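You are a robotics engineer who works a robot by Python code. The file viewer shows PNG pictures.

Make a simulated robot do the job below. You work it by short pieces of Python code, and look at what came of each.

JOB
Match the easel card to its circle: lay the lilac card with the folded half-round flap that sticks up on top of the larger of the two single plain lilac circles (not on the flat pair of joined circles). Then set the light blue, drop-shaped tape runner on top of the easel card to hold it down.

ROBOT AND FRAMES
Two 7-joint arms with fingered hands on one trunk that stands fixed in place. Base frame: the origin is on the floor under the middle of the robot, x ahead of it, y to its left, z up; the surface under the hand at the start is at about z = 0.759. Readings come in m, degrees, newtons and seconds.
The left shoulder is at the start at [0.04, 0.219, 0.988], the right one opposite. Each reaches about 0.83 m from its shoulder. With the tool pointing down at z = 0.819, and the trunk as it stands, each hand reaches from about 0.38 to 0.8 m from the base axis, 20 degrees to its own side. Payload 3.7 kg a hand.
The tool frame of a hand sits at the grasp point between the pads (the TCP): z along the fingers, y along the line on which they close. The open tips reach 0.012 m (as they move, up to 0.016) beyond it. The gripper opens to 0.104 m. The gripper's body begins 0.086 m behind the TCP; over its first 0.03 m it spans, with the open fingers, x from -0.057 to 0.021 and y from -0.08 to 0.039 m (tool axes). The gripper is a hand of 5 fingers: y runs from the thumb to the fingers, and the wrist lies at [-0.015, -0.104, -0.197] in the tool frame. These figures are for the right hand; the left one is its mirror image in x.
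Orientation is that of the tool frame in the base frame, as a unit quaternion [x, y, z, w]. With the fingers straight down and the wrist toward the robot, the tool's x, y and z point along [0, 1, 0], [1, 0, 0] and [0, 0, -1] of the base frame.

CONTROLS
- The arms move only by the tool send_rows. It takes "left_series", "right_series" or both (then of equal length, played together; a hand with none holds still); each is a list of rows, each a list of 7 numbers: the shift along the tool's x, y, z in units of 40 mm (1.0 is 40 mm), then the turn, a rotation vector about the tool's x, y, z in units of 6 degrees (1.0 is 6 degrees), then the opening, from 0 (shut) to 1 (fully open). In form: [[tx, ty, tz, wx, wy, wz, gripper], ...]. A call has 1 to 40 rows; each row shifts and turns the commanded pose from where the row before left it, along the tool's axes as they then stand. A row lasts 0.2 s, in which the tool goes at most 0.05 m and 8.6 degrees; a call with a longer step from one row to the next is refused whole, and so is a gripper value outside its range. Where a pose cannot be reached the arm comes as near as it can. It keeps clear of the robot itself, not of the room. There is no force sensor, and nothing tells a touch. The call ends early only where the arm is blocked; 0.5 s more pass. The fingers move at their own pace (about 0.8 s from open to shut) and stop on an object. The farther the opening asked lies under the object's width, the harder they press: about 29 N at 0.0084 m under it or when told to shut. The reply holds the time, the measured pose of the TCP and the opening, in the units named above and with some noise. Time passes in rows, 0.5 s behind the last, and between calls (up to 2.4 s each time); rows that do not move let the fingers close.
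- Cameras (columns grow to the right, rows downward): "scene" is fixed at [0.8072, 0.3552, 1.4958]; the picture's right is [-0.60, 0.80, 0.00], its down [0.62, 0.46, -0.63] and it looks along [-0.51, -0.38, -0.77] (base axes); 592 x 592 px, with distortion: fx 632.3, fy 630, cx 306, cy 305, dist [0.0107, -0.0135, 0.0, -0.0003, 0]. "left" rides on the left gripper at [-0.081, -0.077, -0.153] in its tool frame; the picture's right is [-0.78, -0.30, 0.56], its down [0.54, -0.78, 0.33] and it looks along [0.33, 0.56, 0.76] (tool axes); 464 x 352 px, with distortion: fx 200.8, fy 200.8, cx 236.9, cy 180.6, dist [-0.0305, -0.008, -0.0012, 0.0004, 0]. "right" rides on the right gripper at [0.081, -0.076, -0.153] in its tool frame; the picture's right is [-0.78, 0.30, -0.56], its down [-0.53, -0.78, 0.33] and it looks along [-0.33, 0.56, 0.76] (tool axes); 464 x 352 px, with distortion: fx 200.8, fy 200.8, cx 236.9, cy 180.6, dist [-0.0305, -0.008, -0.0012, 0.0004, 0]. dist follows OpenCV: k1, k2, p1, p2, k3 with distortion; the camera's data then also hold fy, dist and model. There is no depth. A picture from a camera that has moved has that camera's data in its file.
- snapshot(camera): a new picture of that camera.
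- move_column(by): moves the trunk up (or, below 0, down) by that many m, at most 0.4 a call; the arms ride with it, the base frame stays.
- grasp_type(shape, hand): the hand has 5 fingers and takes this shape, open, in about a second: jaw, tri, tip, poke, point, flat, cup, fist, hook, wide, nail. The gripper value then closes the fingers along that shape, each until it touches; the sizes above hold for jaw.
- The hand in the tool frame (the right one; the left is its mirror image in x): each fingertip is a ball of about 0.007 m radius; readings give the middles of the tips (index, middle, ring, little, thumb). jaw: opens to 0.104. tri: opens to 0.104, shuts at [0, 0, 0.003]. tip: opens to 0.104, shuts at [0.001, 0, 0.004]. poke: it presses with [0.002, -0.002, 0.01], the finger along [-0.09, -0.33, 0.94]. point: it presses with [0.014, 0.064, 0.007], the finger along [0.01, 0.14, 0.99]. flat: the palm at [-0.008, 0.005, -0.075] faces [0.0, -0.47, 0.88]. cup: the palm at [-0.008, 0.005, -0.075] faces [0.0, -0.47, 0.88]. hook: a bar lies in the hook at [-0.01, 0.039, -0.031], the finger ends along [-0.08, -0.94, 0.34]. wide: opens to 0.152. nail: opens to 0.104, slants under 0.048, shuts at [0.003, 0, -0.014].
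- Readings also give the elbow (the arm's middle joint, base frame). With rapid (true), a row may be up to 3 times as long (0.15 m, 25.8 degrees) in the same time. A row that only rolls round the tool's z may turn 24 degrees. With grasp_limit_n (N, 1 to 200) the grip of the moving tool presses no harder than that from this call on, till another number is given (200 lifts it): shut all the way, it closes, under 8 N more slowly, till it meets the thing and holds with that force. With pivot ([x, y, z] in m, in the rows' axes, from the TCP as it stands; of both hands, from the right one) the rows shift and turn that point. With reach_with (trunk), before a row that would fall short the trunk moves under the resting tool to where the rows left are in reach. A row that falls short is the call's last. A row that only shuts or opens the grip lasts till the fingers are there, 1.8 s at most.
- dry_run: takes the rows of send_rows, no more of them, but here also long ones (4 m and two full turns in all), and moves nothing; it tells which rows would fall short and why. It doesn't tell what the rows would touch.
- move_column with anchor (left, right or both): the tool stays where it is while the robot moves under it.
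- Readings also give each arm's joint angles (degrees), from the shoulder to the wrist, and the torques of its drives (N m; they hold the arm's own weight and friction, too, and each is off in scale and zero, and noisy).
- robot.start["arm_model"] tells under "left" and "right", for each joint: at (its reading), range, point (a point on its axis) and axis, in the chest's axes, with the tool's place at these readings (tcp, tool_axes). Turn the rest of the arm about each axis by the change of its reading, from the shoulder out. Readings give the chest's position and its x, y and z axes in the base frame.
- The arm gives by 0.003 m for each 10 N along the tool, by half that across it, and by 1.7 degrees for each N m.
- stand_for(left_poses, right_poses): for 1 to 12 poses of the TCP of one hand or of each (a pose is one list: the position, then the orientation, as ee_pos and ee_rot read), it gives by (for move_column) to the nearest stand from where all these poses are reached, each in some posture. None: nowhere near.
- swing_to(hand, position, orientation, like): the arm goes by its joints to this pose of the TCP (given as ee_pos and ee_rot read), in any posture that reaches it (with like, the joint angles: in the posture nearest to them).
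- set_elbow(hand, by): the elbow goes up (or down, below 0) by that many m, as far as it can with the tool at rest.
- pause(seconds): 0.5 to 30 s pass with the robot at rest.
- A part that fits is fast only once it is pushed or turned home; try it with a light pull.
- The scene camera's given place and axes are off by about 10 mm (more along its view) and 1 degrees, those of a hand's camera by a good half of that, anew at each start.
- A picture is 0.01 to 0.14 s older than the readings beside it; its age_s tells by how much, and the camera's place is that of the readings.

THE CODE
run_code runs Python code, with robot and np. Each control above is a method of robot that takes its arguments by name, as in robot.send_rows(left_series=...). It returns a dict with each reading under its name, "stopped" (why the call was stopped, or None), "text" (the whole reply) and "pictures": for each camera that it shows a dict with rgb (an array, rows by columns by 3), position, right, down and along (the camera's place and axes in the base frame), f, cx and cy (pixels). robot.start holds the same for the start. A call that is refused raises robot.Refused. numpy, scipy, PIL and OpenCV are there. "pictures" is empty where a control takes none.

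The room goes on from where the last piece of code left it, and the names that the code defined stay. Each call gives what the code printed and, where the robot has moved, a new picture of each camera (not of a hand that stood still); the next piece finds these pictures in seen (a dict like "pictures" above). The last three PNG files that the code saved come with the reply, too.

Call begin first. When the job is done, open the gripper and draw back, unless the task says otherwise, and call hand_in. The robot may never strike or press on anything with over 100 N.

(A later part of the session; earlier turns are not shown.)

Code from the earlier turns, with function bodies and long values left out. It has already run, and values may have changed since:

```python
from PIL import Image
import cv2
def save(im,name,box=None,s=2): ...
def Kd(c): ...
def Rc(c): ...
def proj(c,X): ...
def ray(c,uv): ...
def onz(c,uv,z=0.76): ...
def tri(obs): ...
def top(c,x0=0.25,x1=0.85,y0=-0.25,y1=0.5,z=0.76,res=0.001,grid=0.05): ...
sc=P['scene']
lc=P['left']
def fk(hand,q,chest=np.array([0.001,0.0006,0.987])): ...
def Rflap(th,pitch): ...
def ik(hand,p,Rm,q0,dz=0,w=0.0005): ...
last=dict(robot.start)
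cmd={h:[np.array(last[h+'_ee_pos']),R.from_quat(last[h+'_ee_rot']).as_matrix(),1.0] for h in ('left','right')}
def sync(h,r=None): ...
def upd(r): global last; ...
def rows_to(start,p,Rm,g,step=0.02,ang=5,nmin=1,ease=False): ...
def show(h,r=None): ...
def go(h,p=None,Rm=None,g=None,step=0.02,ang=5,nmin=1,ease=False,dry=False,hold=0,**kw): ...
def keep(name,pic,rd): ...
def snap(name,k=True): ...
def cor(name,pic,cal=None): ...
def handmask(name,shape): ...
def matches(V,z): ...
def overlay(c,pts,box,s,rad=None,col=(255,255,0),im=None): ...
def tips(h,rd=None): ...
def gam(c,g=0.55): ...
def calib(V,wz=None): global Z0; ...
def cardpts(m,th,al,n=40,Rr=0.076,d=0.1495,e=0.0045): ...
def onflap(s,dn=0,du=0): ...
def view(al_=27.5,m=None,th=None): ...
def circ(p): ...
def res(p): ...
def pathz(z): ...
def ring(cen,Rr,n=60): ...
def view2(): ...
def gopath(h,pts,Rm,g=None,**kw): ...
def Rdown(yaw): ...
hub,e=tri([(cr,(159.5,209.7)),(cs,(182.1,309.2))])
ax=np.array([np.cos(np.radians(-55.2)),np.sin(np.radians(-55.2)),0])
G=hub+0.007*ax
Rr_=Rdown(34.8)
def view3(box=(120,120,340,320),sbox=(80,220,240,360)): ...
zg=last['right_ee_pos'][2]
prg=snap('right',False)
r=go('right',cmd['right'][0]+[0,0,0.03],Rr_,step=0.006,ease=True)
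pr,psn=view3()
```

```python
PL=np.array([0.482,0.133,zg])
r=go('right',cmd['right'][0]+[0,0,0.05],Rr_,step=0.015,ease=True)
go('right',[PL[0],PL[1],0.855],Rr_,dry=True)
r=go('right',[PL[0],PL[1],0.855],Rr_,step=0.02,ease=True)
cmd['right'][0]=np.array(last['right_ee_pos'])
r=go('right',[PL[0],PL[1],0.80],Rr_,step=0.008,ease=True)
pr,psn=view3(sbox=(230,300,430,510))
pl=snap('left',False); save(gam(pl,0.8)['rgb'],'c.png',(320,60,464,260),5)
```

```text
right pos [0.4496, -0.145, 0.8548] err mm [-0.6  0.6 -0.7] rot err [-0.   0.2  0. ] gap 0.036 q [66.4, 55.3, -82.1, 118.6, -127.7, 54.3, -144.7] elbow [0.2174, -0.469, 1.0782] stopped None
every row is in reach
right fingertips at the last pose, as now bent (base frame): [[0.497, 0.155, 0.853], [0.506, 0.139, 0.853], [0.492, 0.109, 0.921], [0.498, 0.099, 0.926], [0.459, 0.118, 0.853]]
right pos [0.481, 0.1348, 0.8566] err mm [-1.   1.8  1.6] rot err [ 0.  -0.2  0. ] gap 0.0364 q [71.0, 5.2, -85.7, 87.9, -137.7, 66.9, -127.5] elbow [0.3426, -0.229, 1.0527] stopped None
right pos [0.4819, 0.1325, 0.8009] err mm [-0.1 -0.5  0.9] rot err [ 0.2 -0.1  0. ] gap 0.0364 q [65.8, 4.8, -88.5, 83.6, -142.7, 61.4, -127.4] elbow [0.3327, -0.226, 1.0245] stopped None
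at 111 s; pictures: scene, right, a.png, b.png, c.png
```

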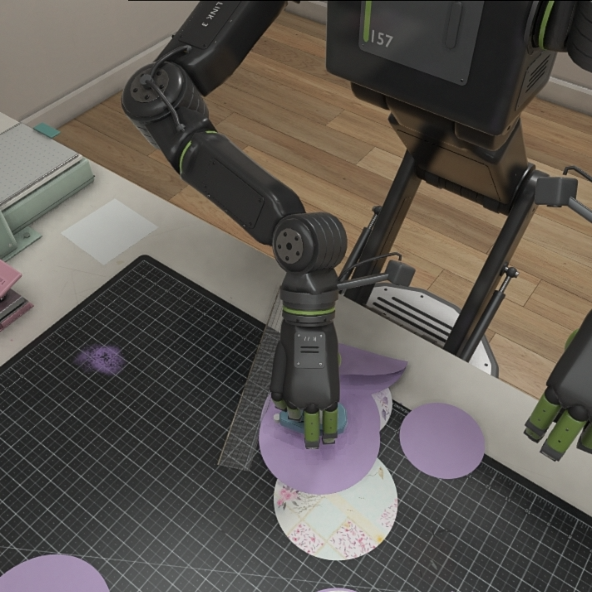

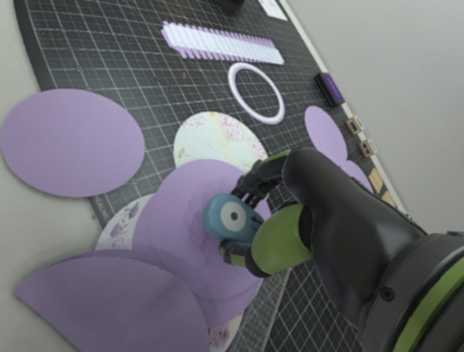

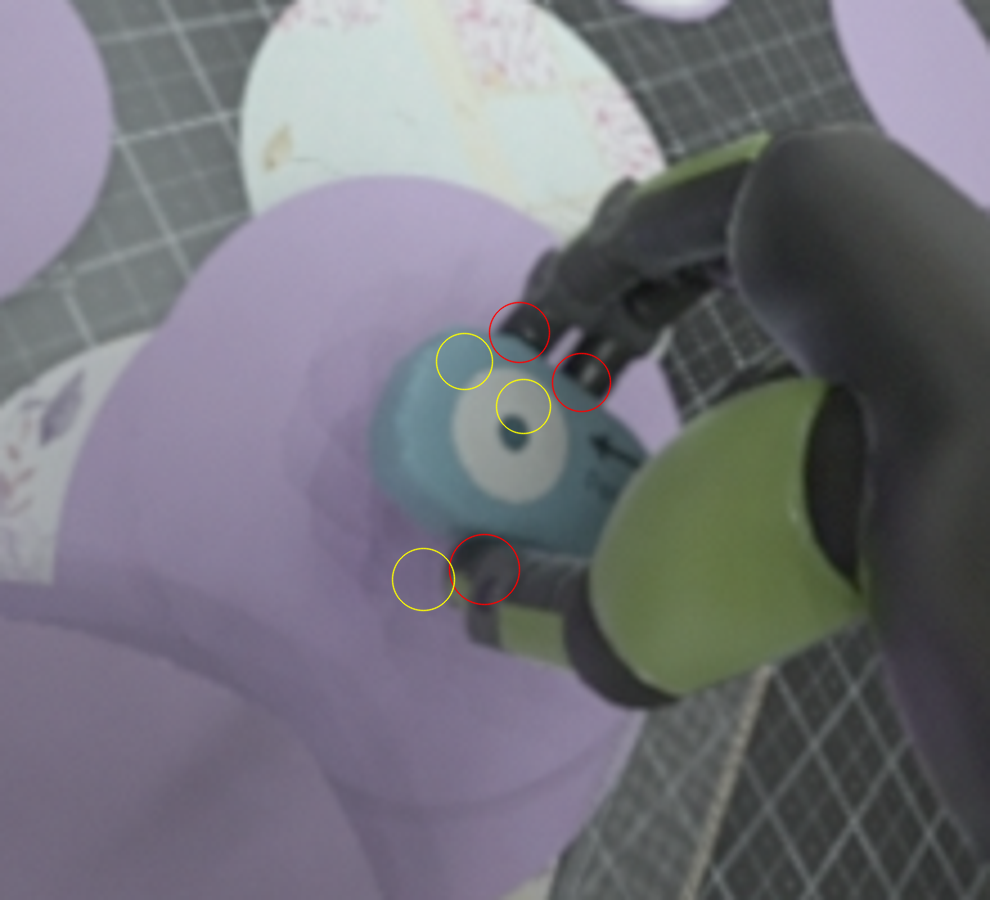

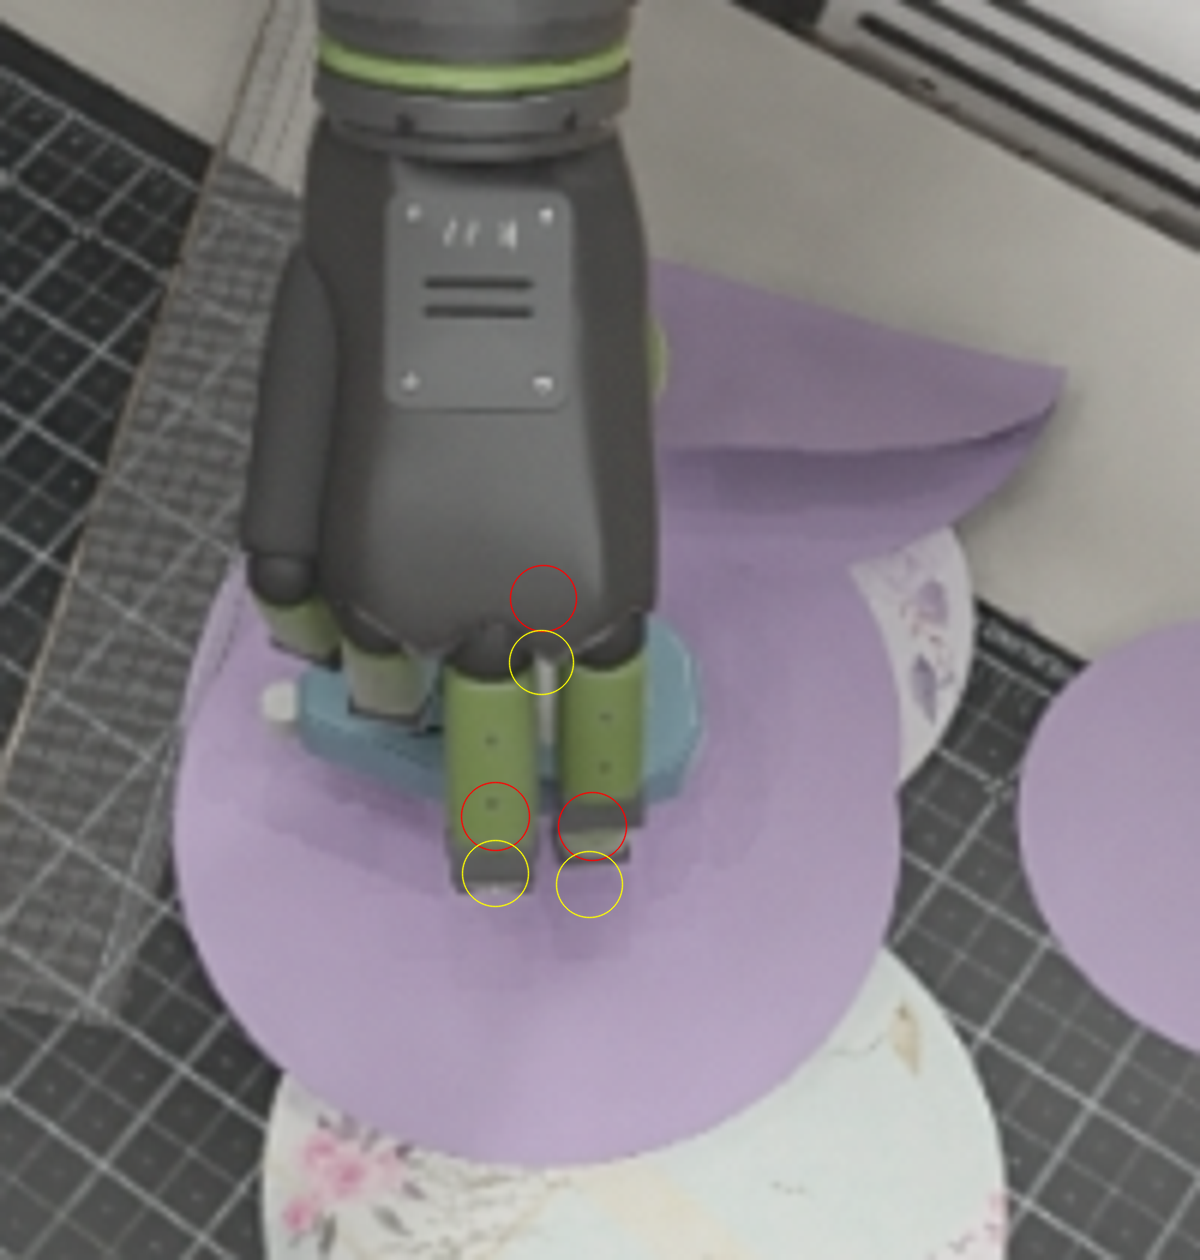

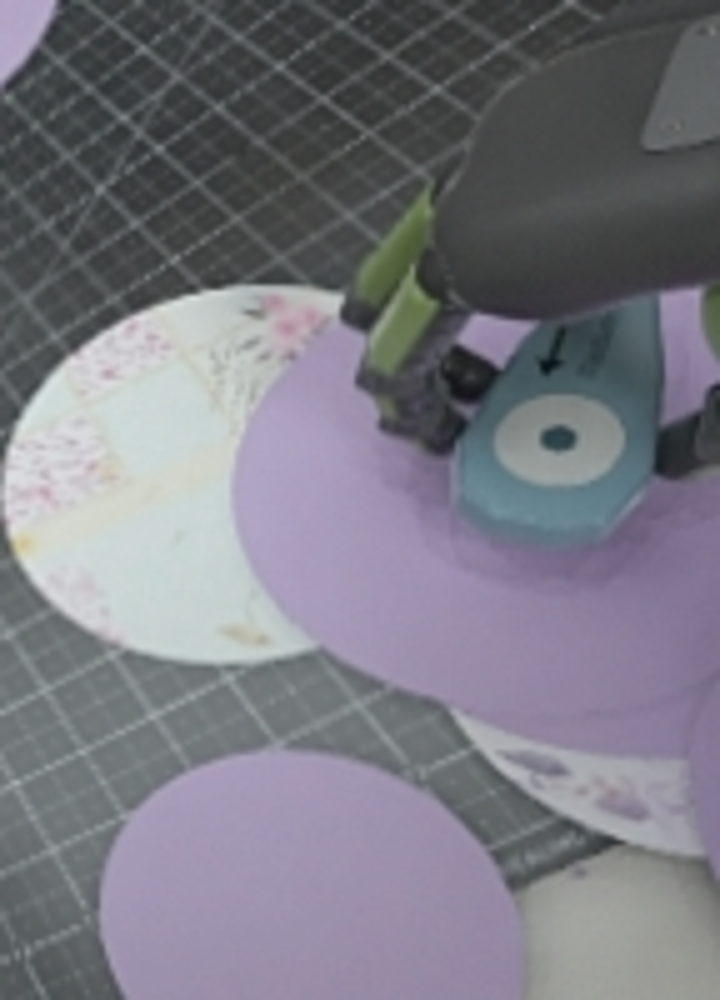

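```python
def hubpx(pic):
    g=pic['rgb'][195:237,215:252].astype(float); w=np.clip(g[...,0]-0.5*(g[...,0].max()+np.percentile(g[...,0],30)),0,None)
    m=cv2.connectedComponents((w>0).astype(np.uint8))[1]; k=np.bincount(m[m>0]).argmax(); yy,xx=np.nonzero(m==k); return np.round([xx.mean()+215,yy.mean()+195],2)
print(zg,hubpx(pr))
for z in (zg+0.007,zg+0.004,zg+0.002,zg+0.0005):
    r=go('right',[PL[0],PL[1],z-0.0005],Rr_,step=0.004); print(round(z,4),hubpx(snap('right',False)),r['right_joint torques'])
    if r['right_ee_pos'][2]-cmd['right'][0][2]>0.0025: break
pr,psn=view3(sbox=(230,300,430,510))
pl=snap('left',False); save(gam(pl,0.8)['rgb'],'c.png',(320,60,464,260),5)
```

```text
0.7762 [232.04 215.86]
right pos [0.4832, 0.1326, 0.782] err mm [ 1.2 -0.4 -0.7] rot err [ 0.  -0.2  0.2] gap 0.0364 q [64.3, 4.3, -89.6, 81.6, -144.1, 59.3, -127.2] elbow [0.3262, -0.2204, 1.0154] stopped None
0.7832 [231.99 215.9 ] [14.65, -1.39, 4.69, 2.36, -0.31, -0.67, 0.07]
right pos [0.482, 0.1318, 0.7784] err mm [ 0.  -1.2 -1.3] rot err [ 0.1 -0.2 -0.1] gap 0.0373 q [64.1, 4.4, -89.8, 81.4, -144.4, 59.0, -127.1] elbow [0.3273, -0.2238, 1.015] stopped None
0.7802 [232.44 216.4 ] [14.21, -2.3, 4.8, 2.67, -0.32, -0.69, 0.01]
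right pos [0.4828, 0.133, 0.7768] err mm [ 0.8  0.  -0.9] rot err [ 0.1 -0.2 -0.1] gap 0.0373 q [63.9, 4.3, -89.9, 81.1, -144.5, 58.8, -127.1] elbow [0.3264, -0.2216, 1.012] stopped None
0.7782 [232.32 216.38] [14.76, -2.08, 4.75, 2.8, -0.29, -0.66, 0.0]
right pos [0.482, 0.1329, 0.7769] err mm [ 0.  -0.1  0.7] rot err [ 0.  -0.2  0. ] gap 0.0368 q [63.9, 4.2, -89.9, 80.9, -144.6, 58.6, -127.1] elbow [0.3255, -0.2236, 1.012] stopped None
0.7767 [232.15 216.27] [14.17, -2.26, 4.73, 3.03, -0.11, -0.45, -0.06]
at 114 s; pictures: scene, right, a.png, b.png, c.png
```

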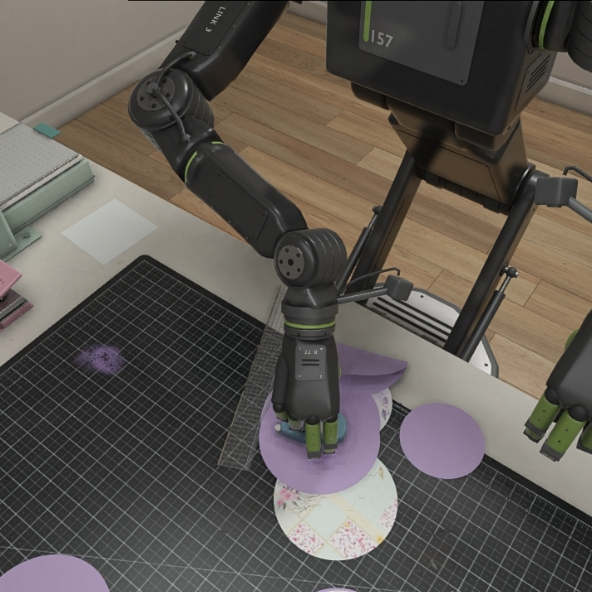

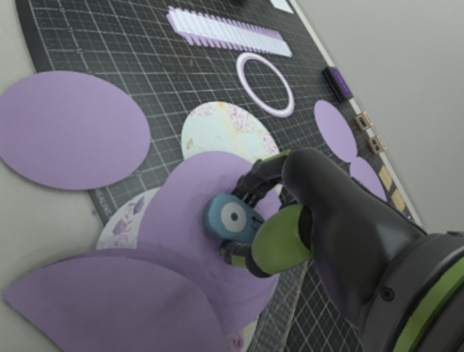

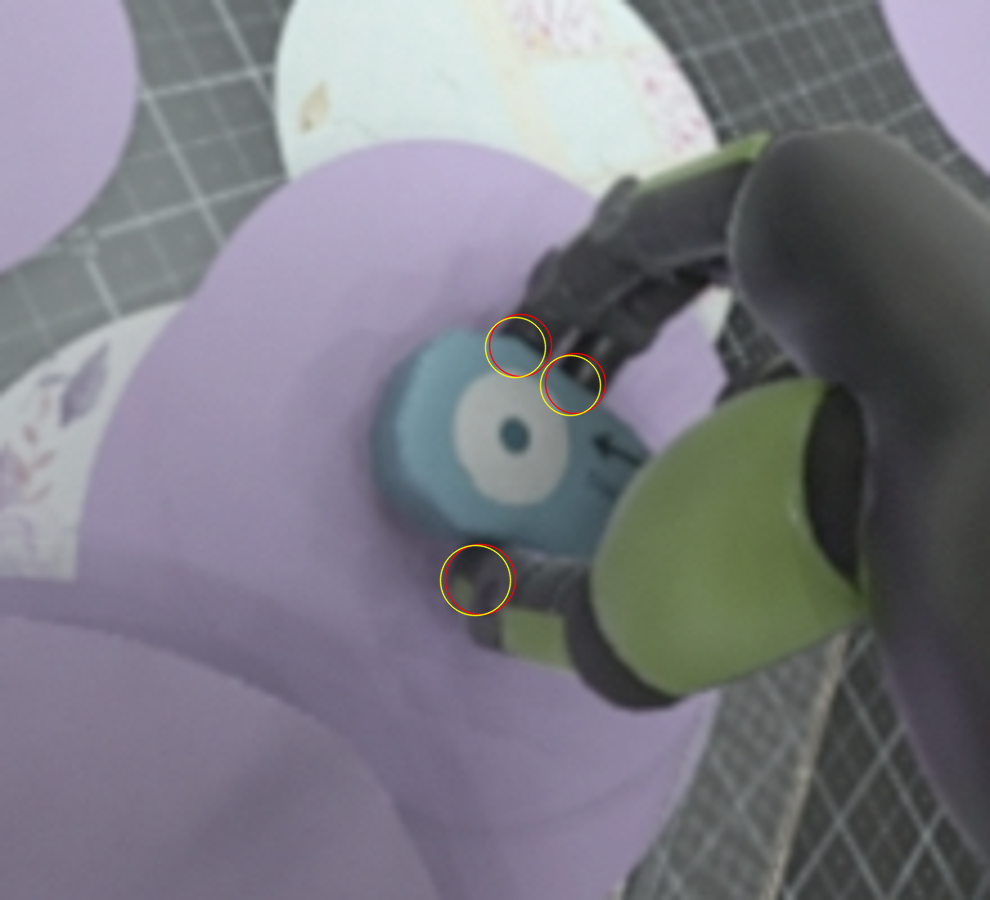

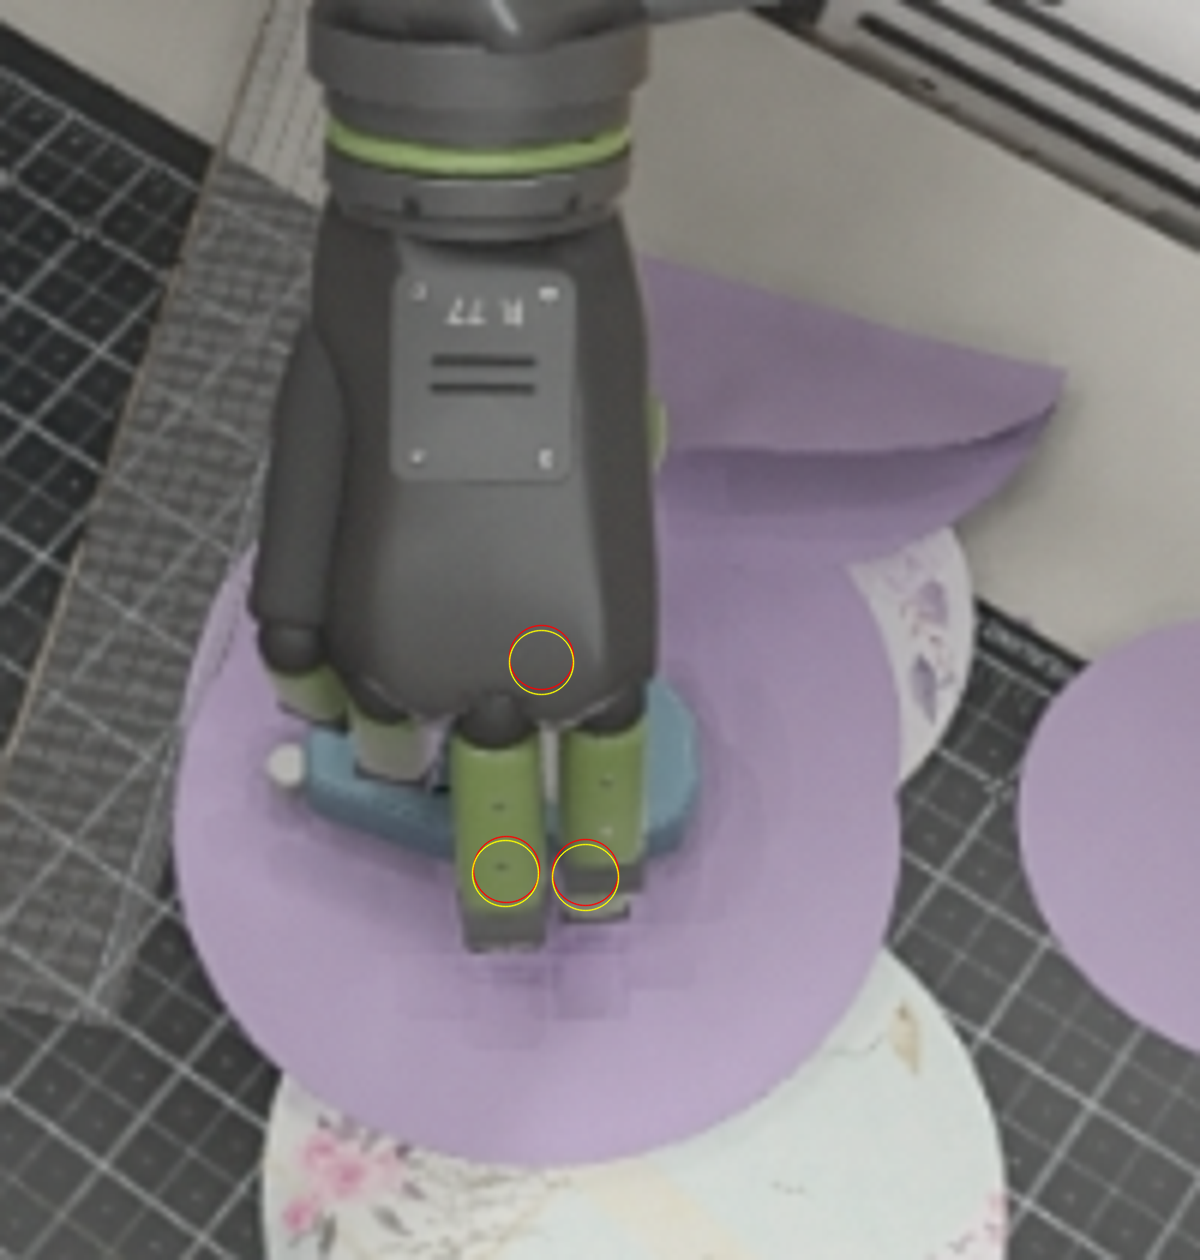

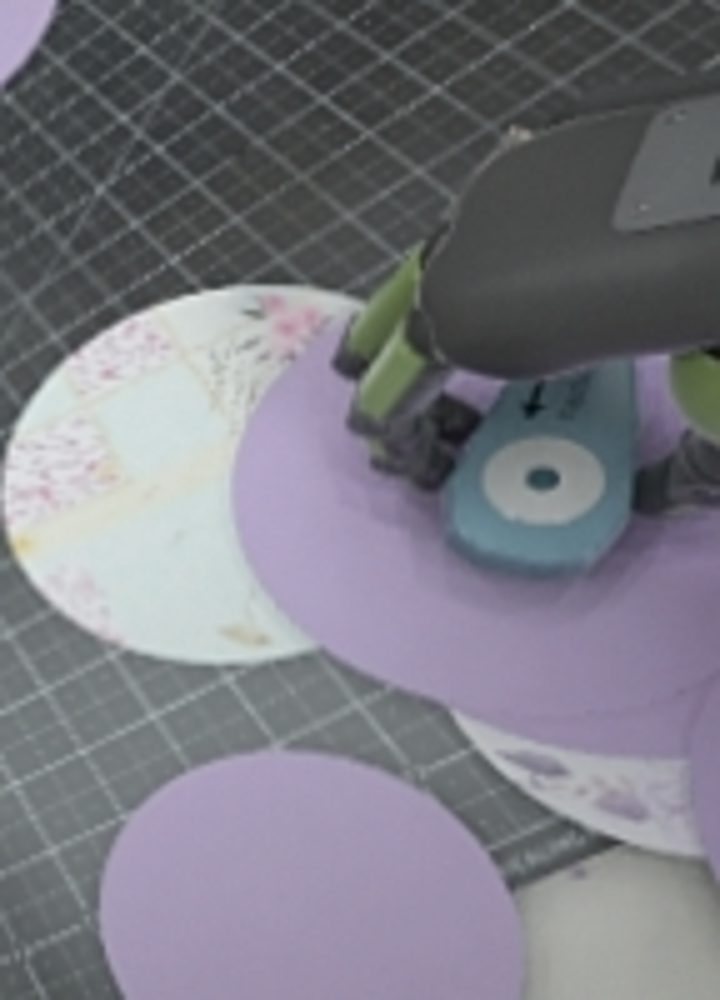

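```python
r=go('right',g=0.45,hold=2)
r=go('right',g=0.56,hold=3); print(r['right_fingertips'])
r=go('right',cmd['right'][0]+[0,0,0.035],Rr_,step=0.005,ease=True)
r=go('right',cmd['right'][0]+[0,0,0.08],Rr_,step=0.015,ease=True)
prA=snap('right',False)
save(gam(prA,0.8)['rgb'],'a.png',(40,120,320,352),3.5)
```

```text
right pos [0.4824, 0.1319, 0.7753] err mm [ 0.4 -1.1 -0.9] rot err [ 0.  -0.2  0. ] gap 0.048 q [63.8, 4.3, -90.0, 81.0, -144.6, 58.6, -127.1] elbow [0.3247, -0.2239, 1.0122] stopped None
right pos [0.4823, 0.1319, 0.7753] err mm [ 0.3 -1.1 -0.9] rot err [ 0.1 -0.1  0. ] gap 0.0581 q [63.8, 4.3, -90.0, 81.0, -144.6, 58.6, -127.1] elbow [0.3247, -0.2239, 1.0122] stopped None
[[0.0095, 0.036, 0.0044], [-0.0088, 0.0361, 0.0038], [-0.0245, -0.0067, -0.0563], [-0.0358, -0.0073, -0.0616], [-0.0003, -0.038, 0.0029]]
right pos [0.4823, 0.1327, 0.812] err mm [ 0.3 -0.3  0.8] rot err [ 0.1 -0.1  0. ] gap 0.0578 q [67.2, 4.9, -88.4, 84.4, -141.5, 62.2, -127.2] elbow [0.3318, -0.2291, 1.0298] stopped None
right pos [0.4828, 0.1323, 0.89] err mm [ 0.8 -0.7 -1.2] rot err [ 0.1 -0.2  0.1] gap 0.0578 q [74.6, 5.6, -83.3, 89.8, -133.9, 70.3, -128.3] elbow [0.3482, -0.2292, 1.0674] stopped None
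at 122 s; pictures: scene, right, a.png
```

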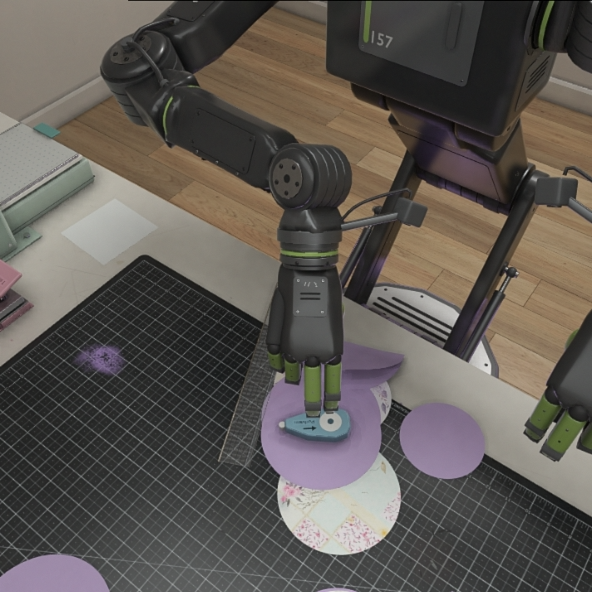

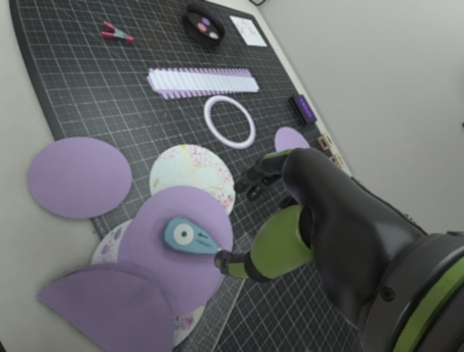

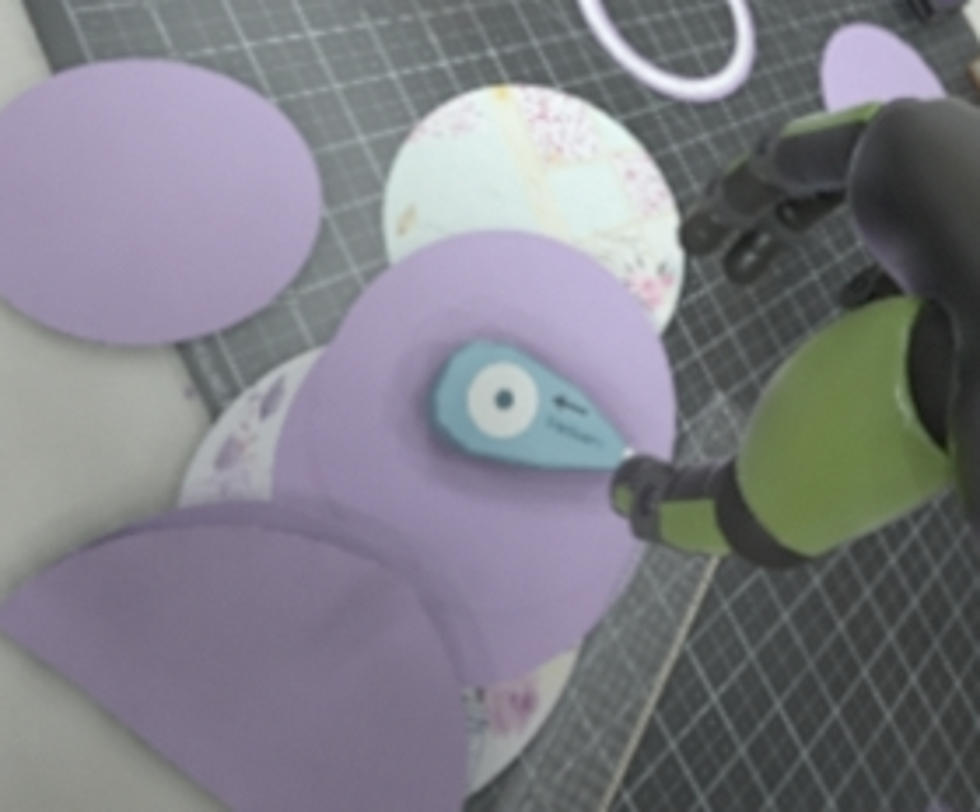

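```python
go('right',[0.46,-0.16,0.99],Rdown(10),dry=True,ease=True)
r=go('right',[0.46,-0.16,0.99],Rdown(10),ease=True,ang=4)
r=go('right',g=1.0,hold=1); r=go('left',g=1.0,hold=1)
upd(robot.pause(seconds=3))
psf=snap('scene',False); prf=snap('right',False); plf=snap('left',False)
A=top(cor('scene',sc),0.27,0.66,-0.12,0.34,0.763,0.0005); B=top(cor('scene',psf),0.27,0.66,-0.12,0.34,0.763,0.0005)
Image.fromarray(B).save('a.png'); Image.fromarray(((A.astype(float)+B)/2).astype(np.uint8)).save('b.png')
A=top(cor('left',lc),0.25,1.0,-0.1,0.62,0.763,0.0012); B=top(cor('left',plf),0.25,1.0,-0.1,0.62,0.763,0.0012)
Image.fromarray(np.concatenate([A,B],1)).save('c.png')
```

```text
every row is in reach
right fingertips at the last pose, as now bent (base frame): [[0.495, -0.147, 0.985], [0.498, -0.165, 0.985], [0.459, -0.188, 1.045], [0.46, -0.199, 1.05], [0.425, -0.169, 0.986]]
right pos [0.4609, -0.1621, 0.9905] err mm [ 0.9 -2.1  0.5] rot err [0.1 0.2 0.3] gap 0.0578 q [79.6, 52.5, -70.4, 124.0, -120.6, 83.3, -121.5] elbow [0.2474, -0.4604, 1.1223] stopped None
right pos [0.4609, -0.1619, 0.9904] err mm [ 0.9 -1.9  0.4] rot err [0.1 0.2 0.4] gap 0.0968 q [79.6, 52.4, -70.4, 124.0, -120.6, 83.4, -121.5] elbow [0.2474, -0.4604, 1.1223] stopped None
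left pos [0.4489, 0.362, 0.9788] err mm [-1.1  2.  -1.2] rot err [-0.1 -0.4  0.5] gap 0.0988 q [77.6, 83.4, -71.9, 119.8, 68.2, -66.0, 40.6] elbow [0.0928, 0.5319, 1.1455] stopped None
at 141 s; pictures: scene, right, left, a.png, b.png, c.png
```

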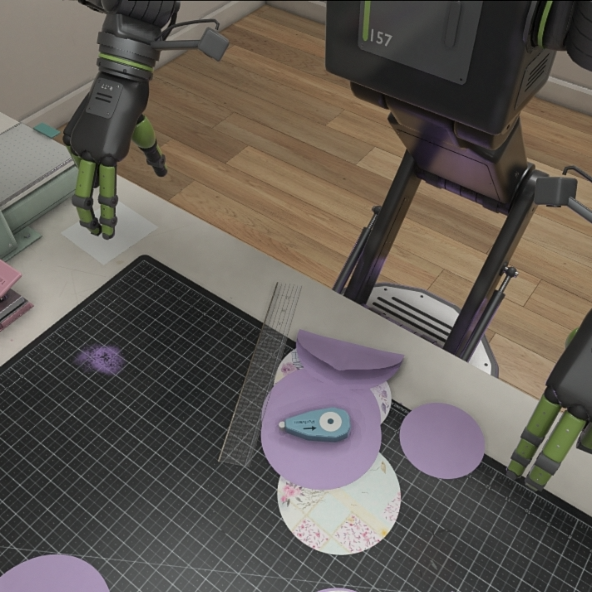

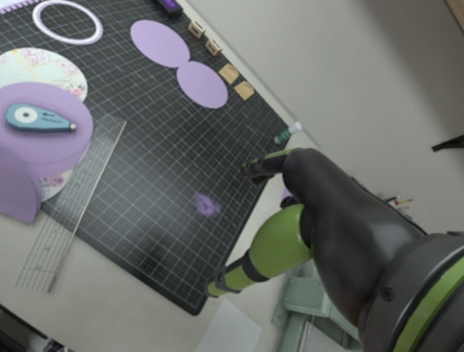

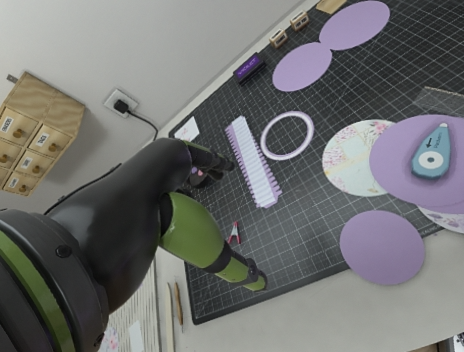

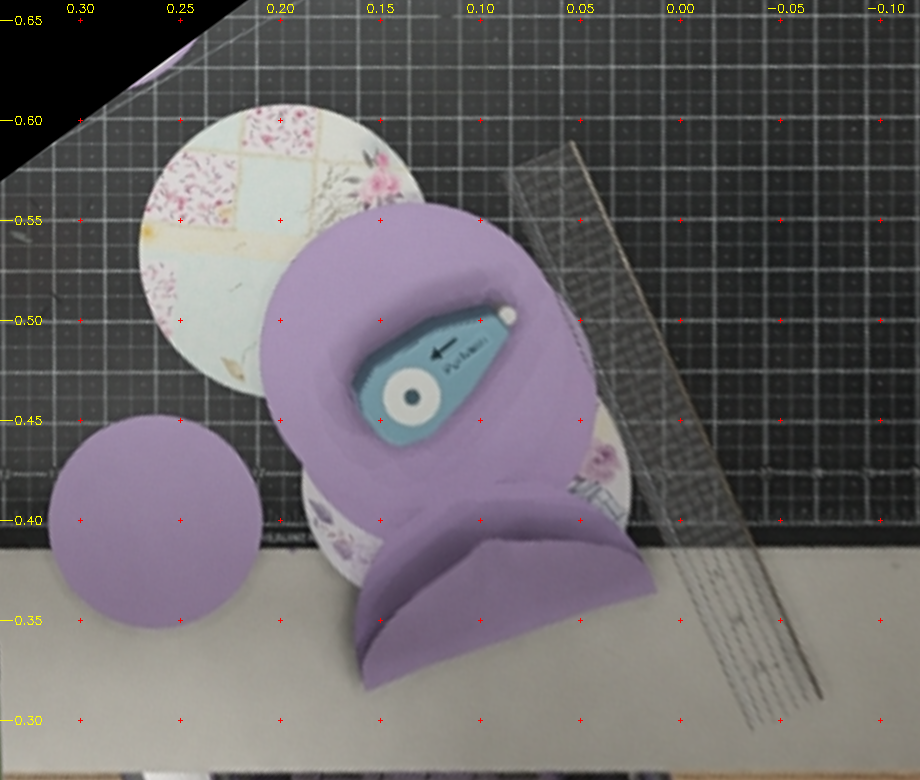

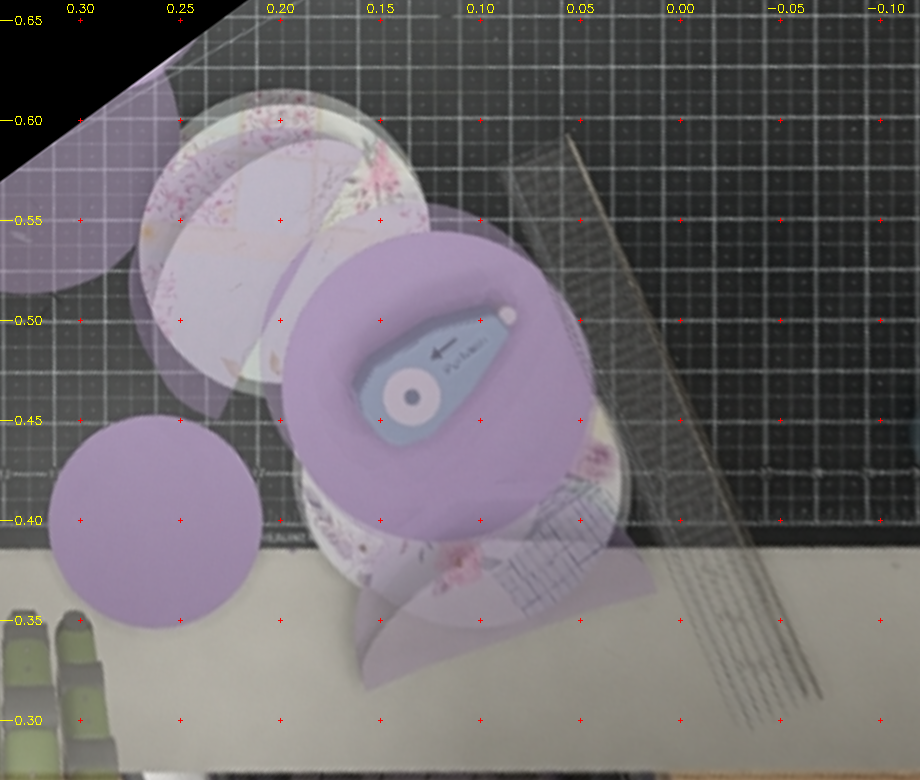

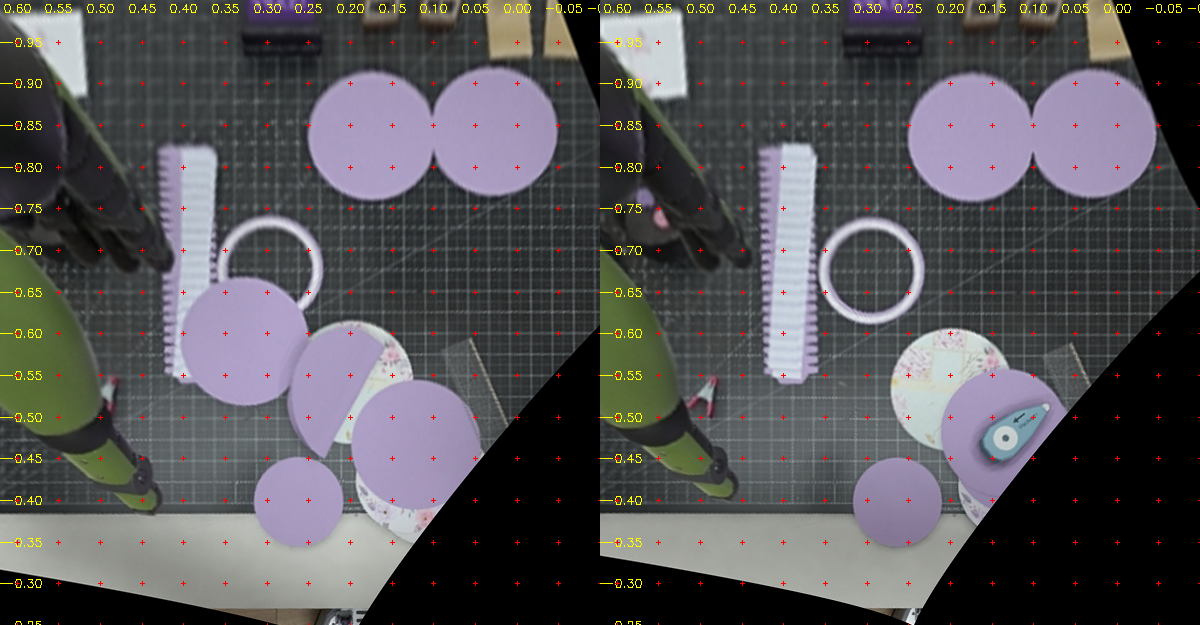

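Request:
hand_in()

```text
Handed in.
```

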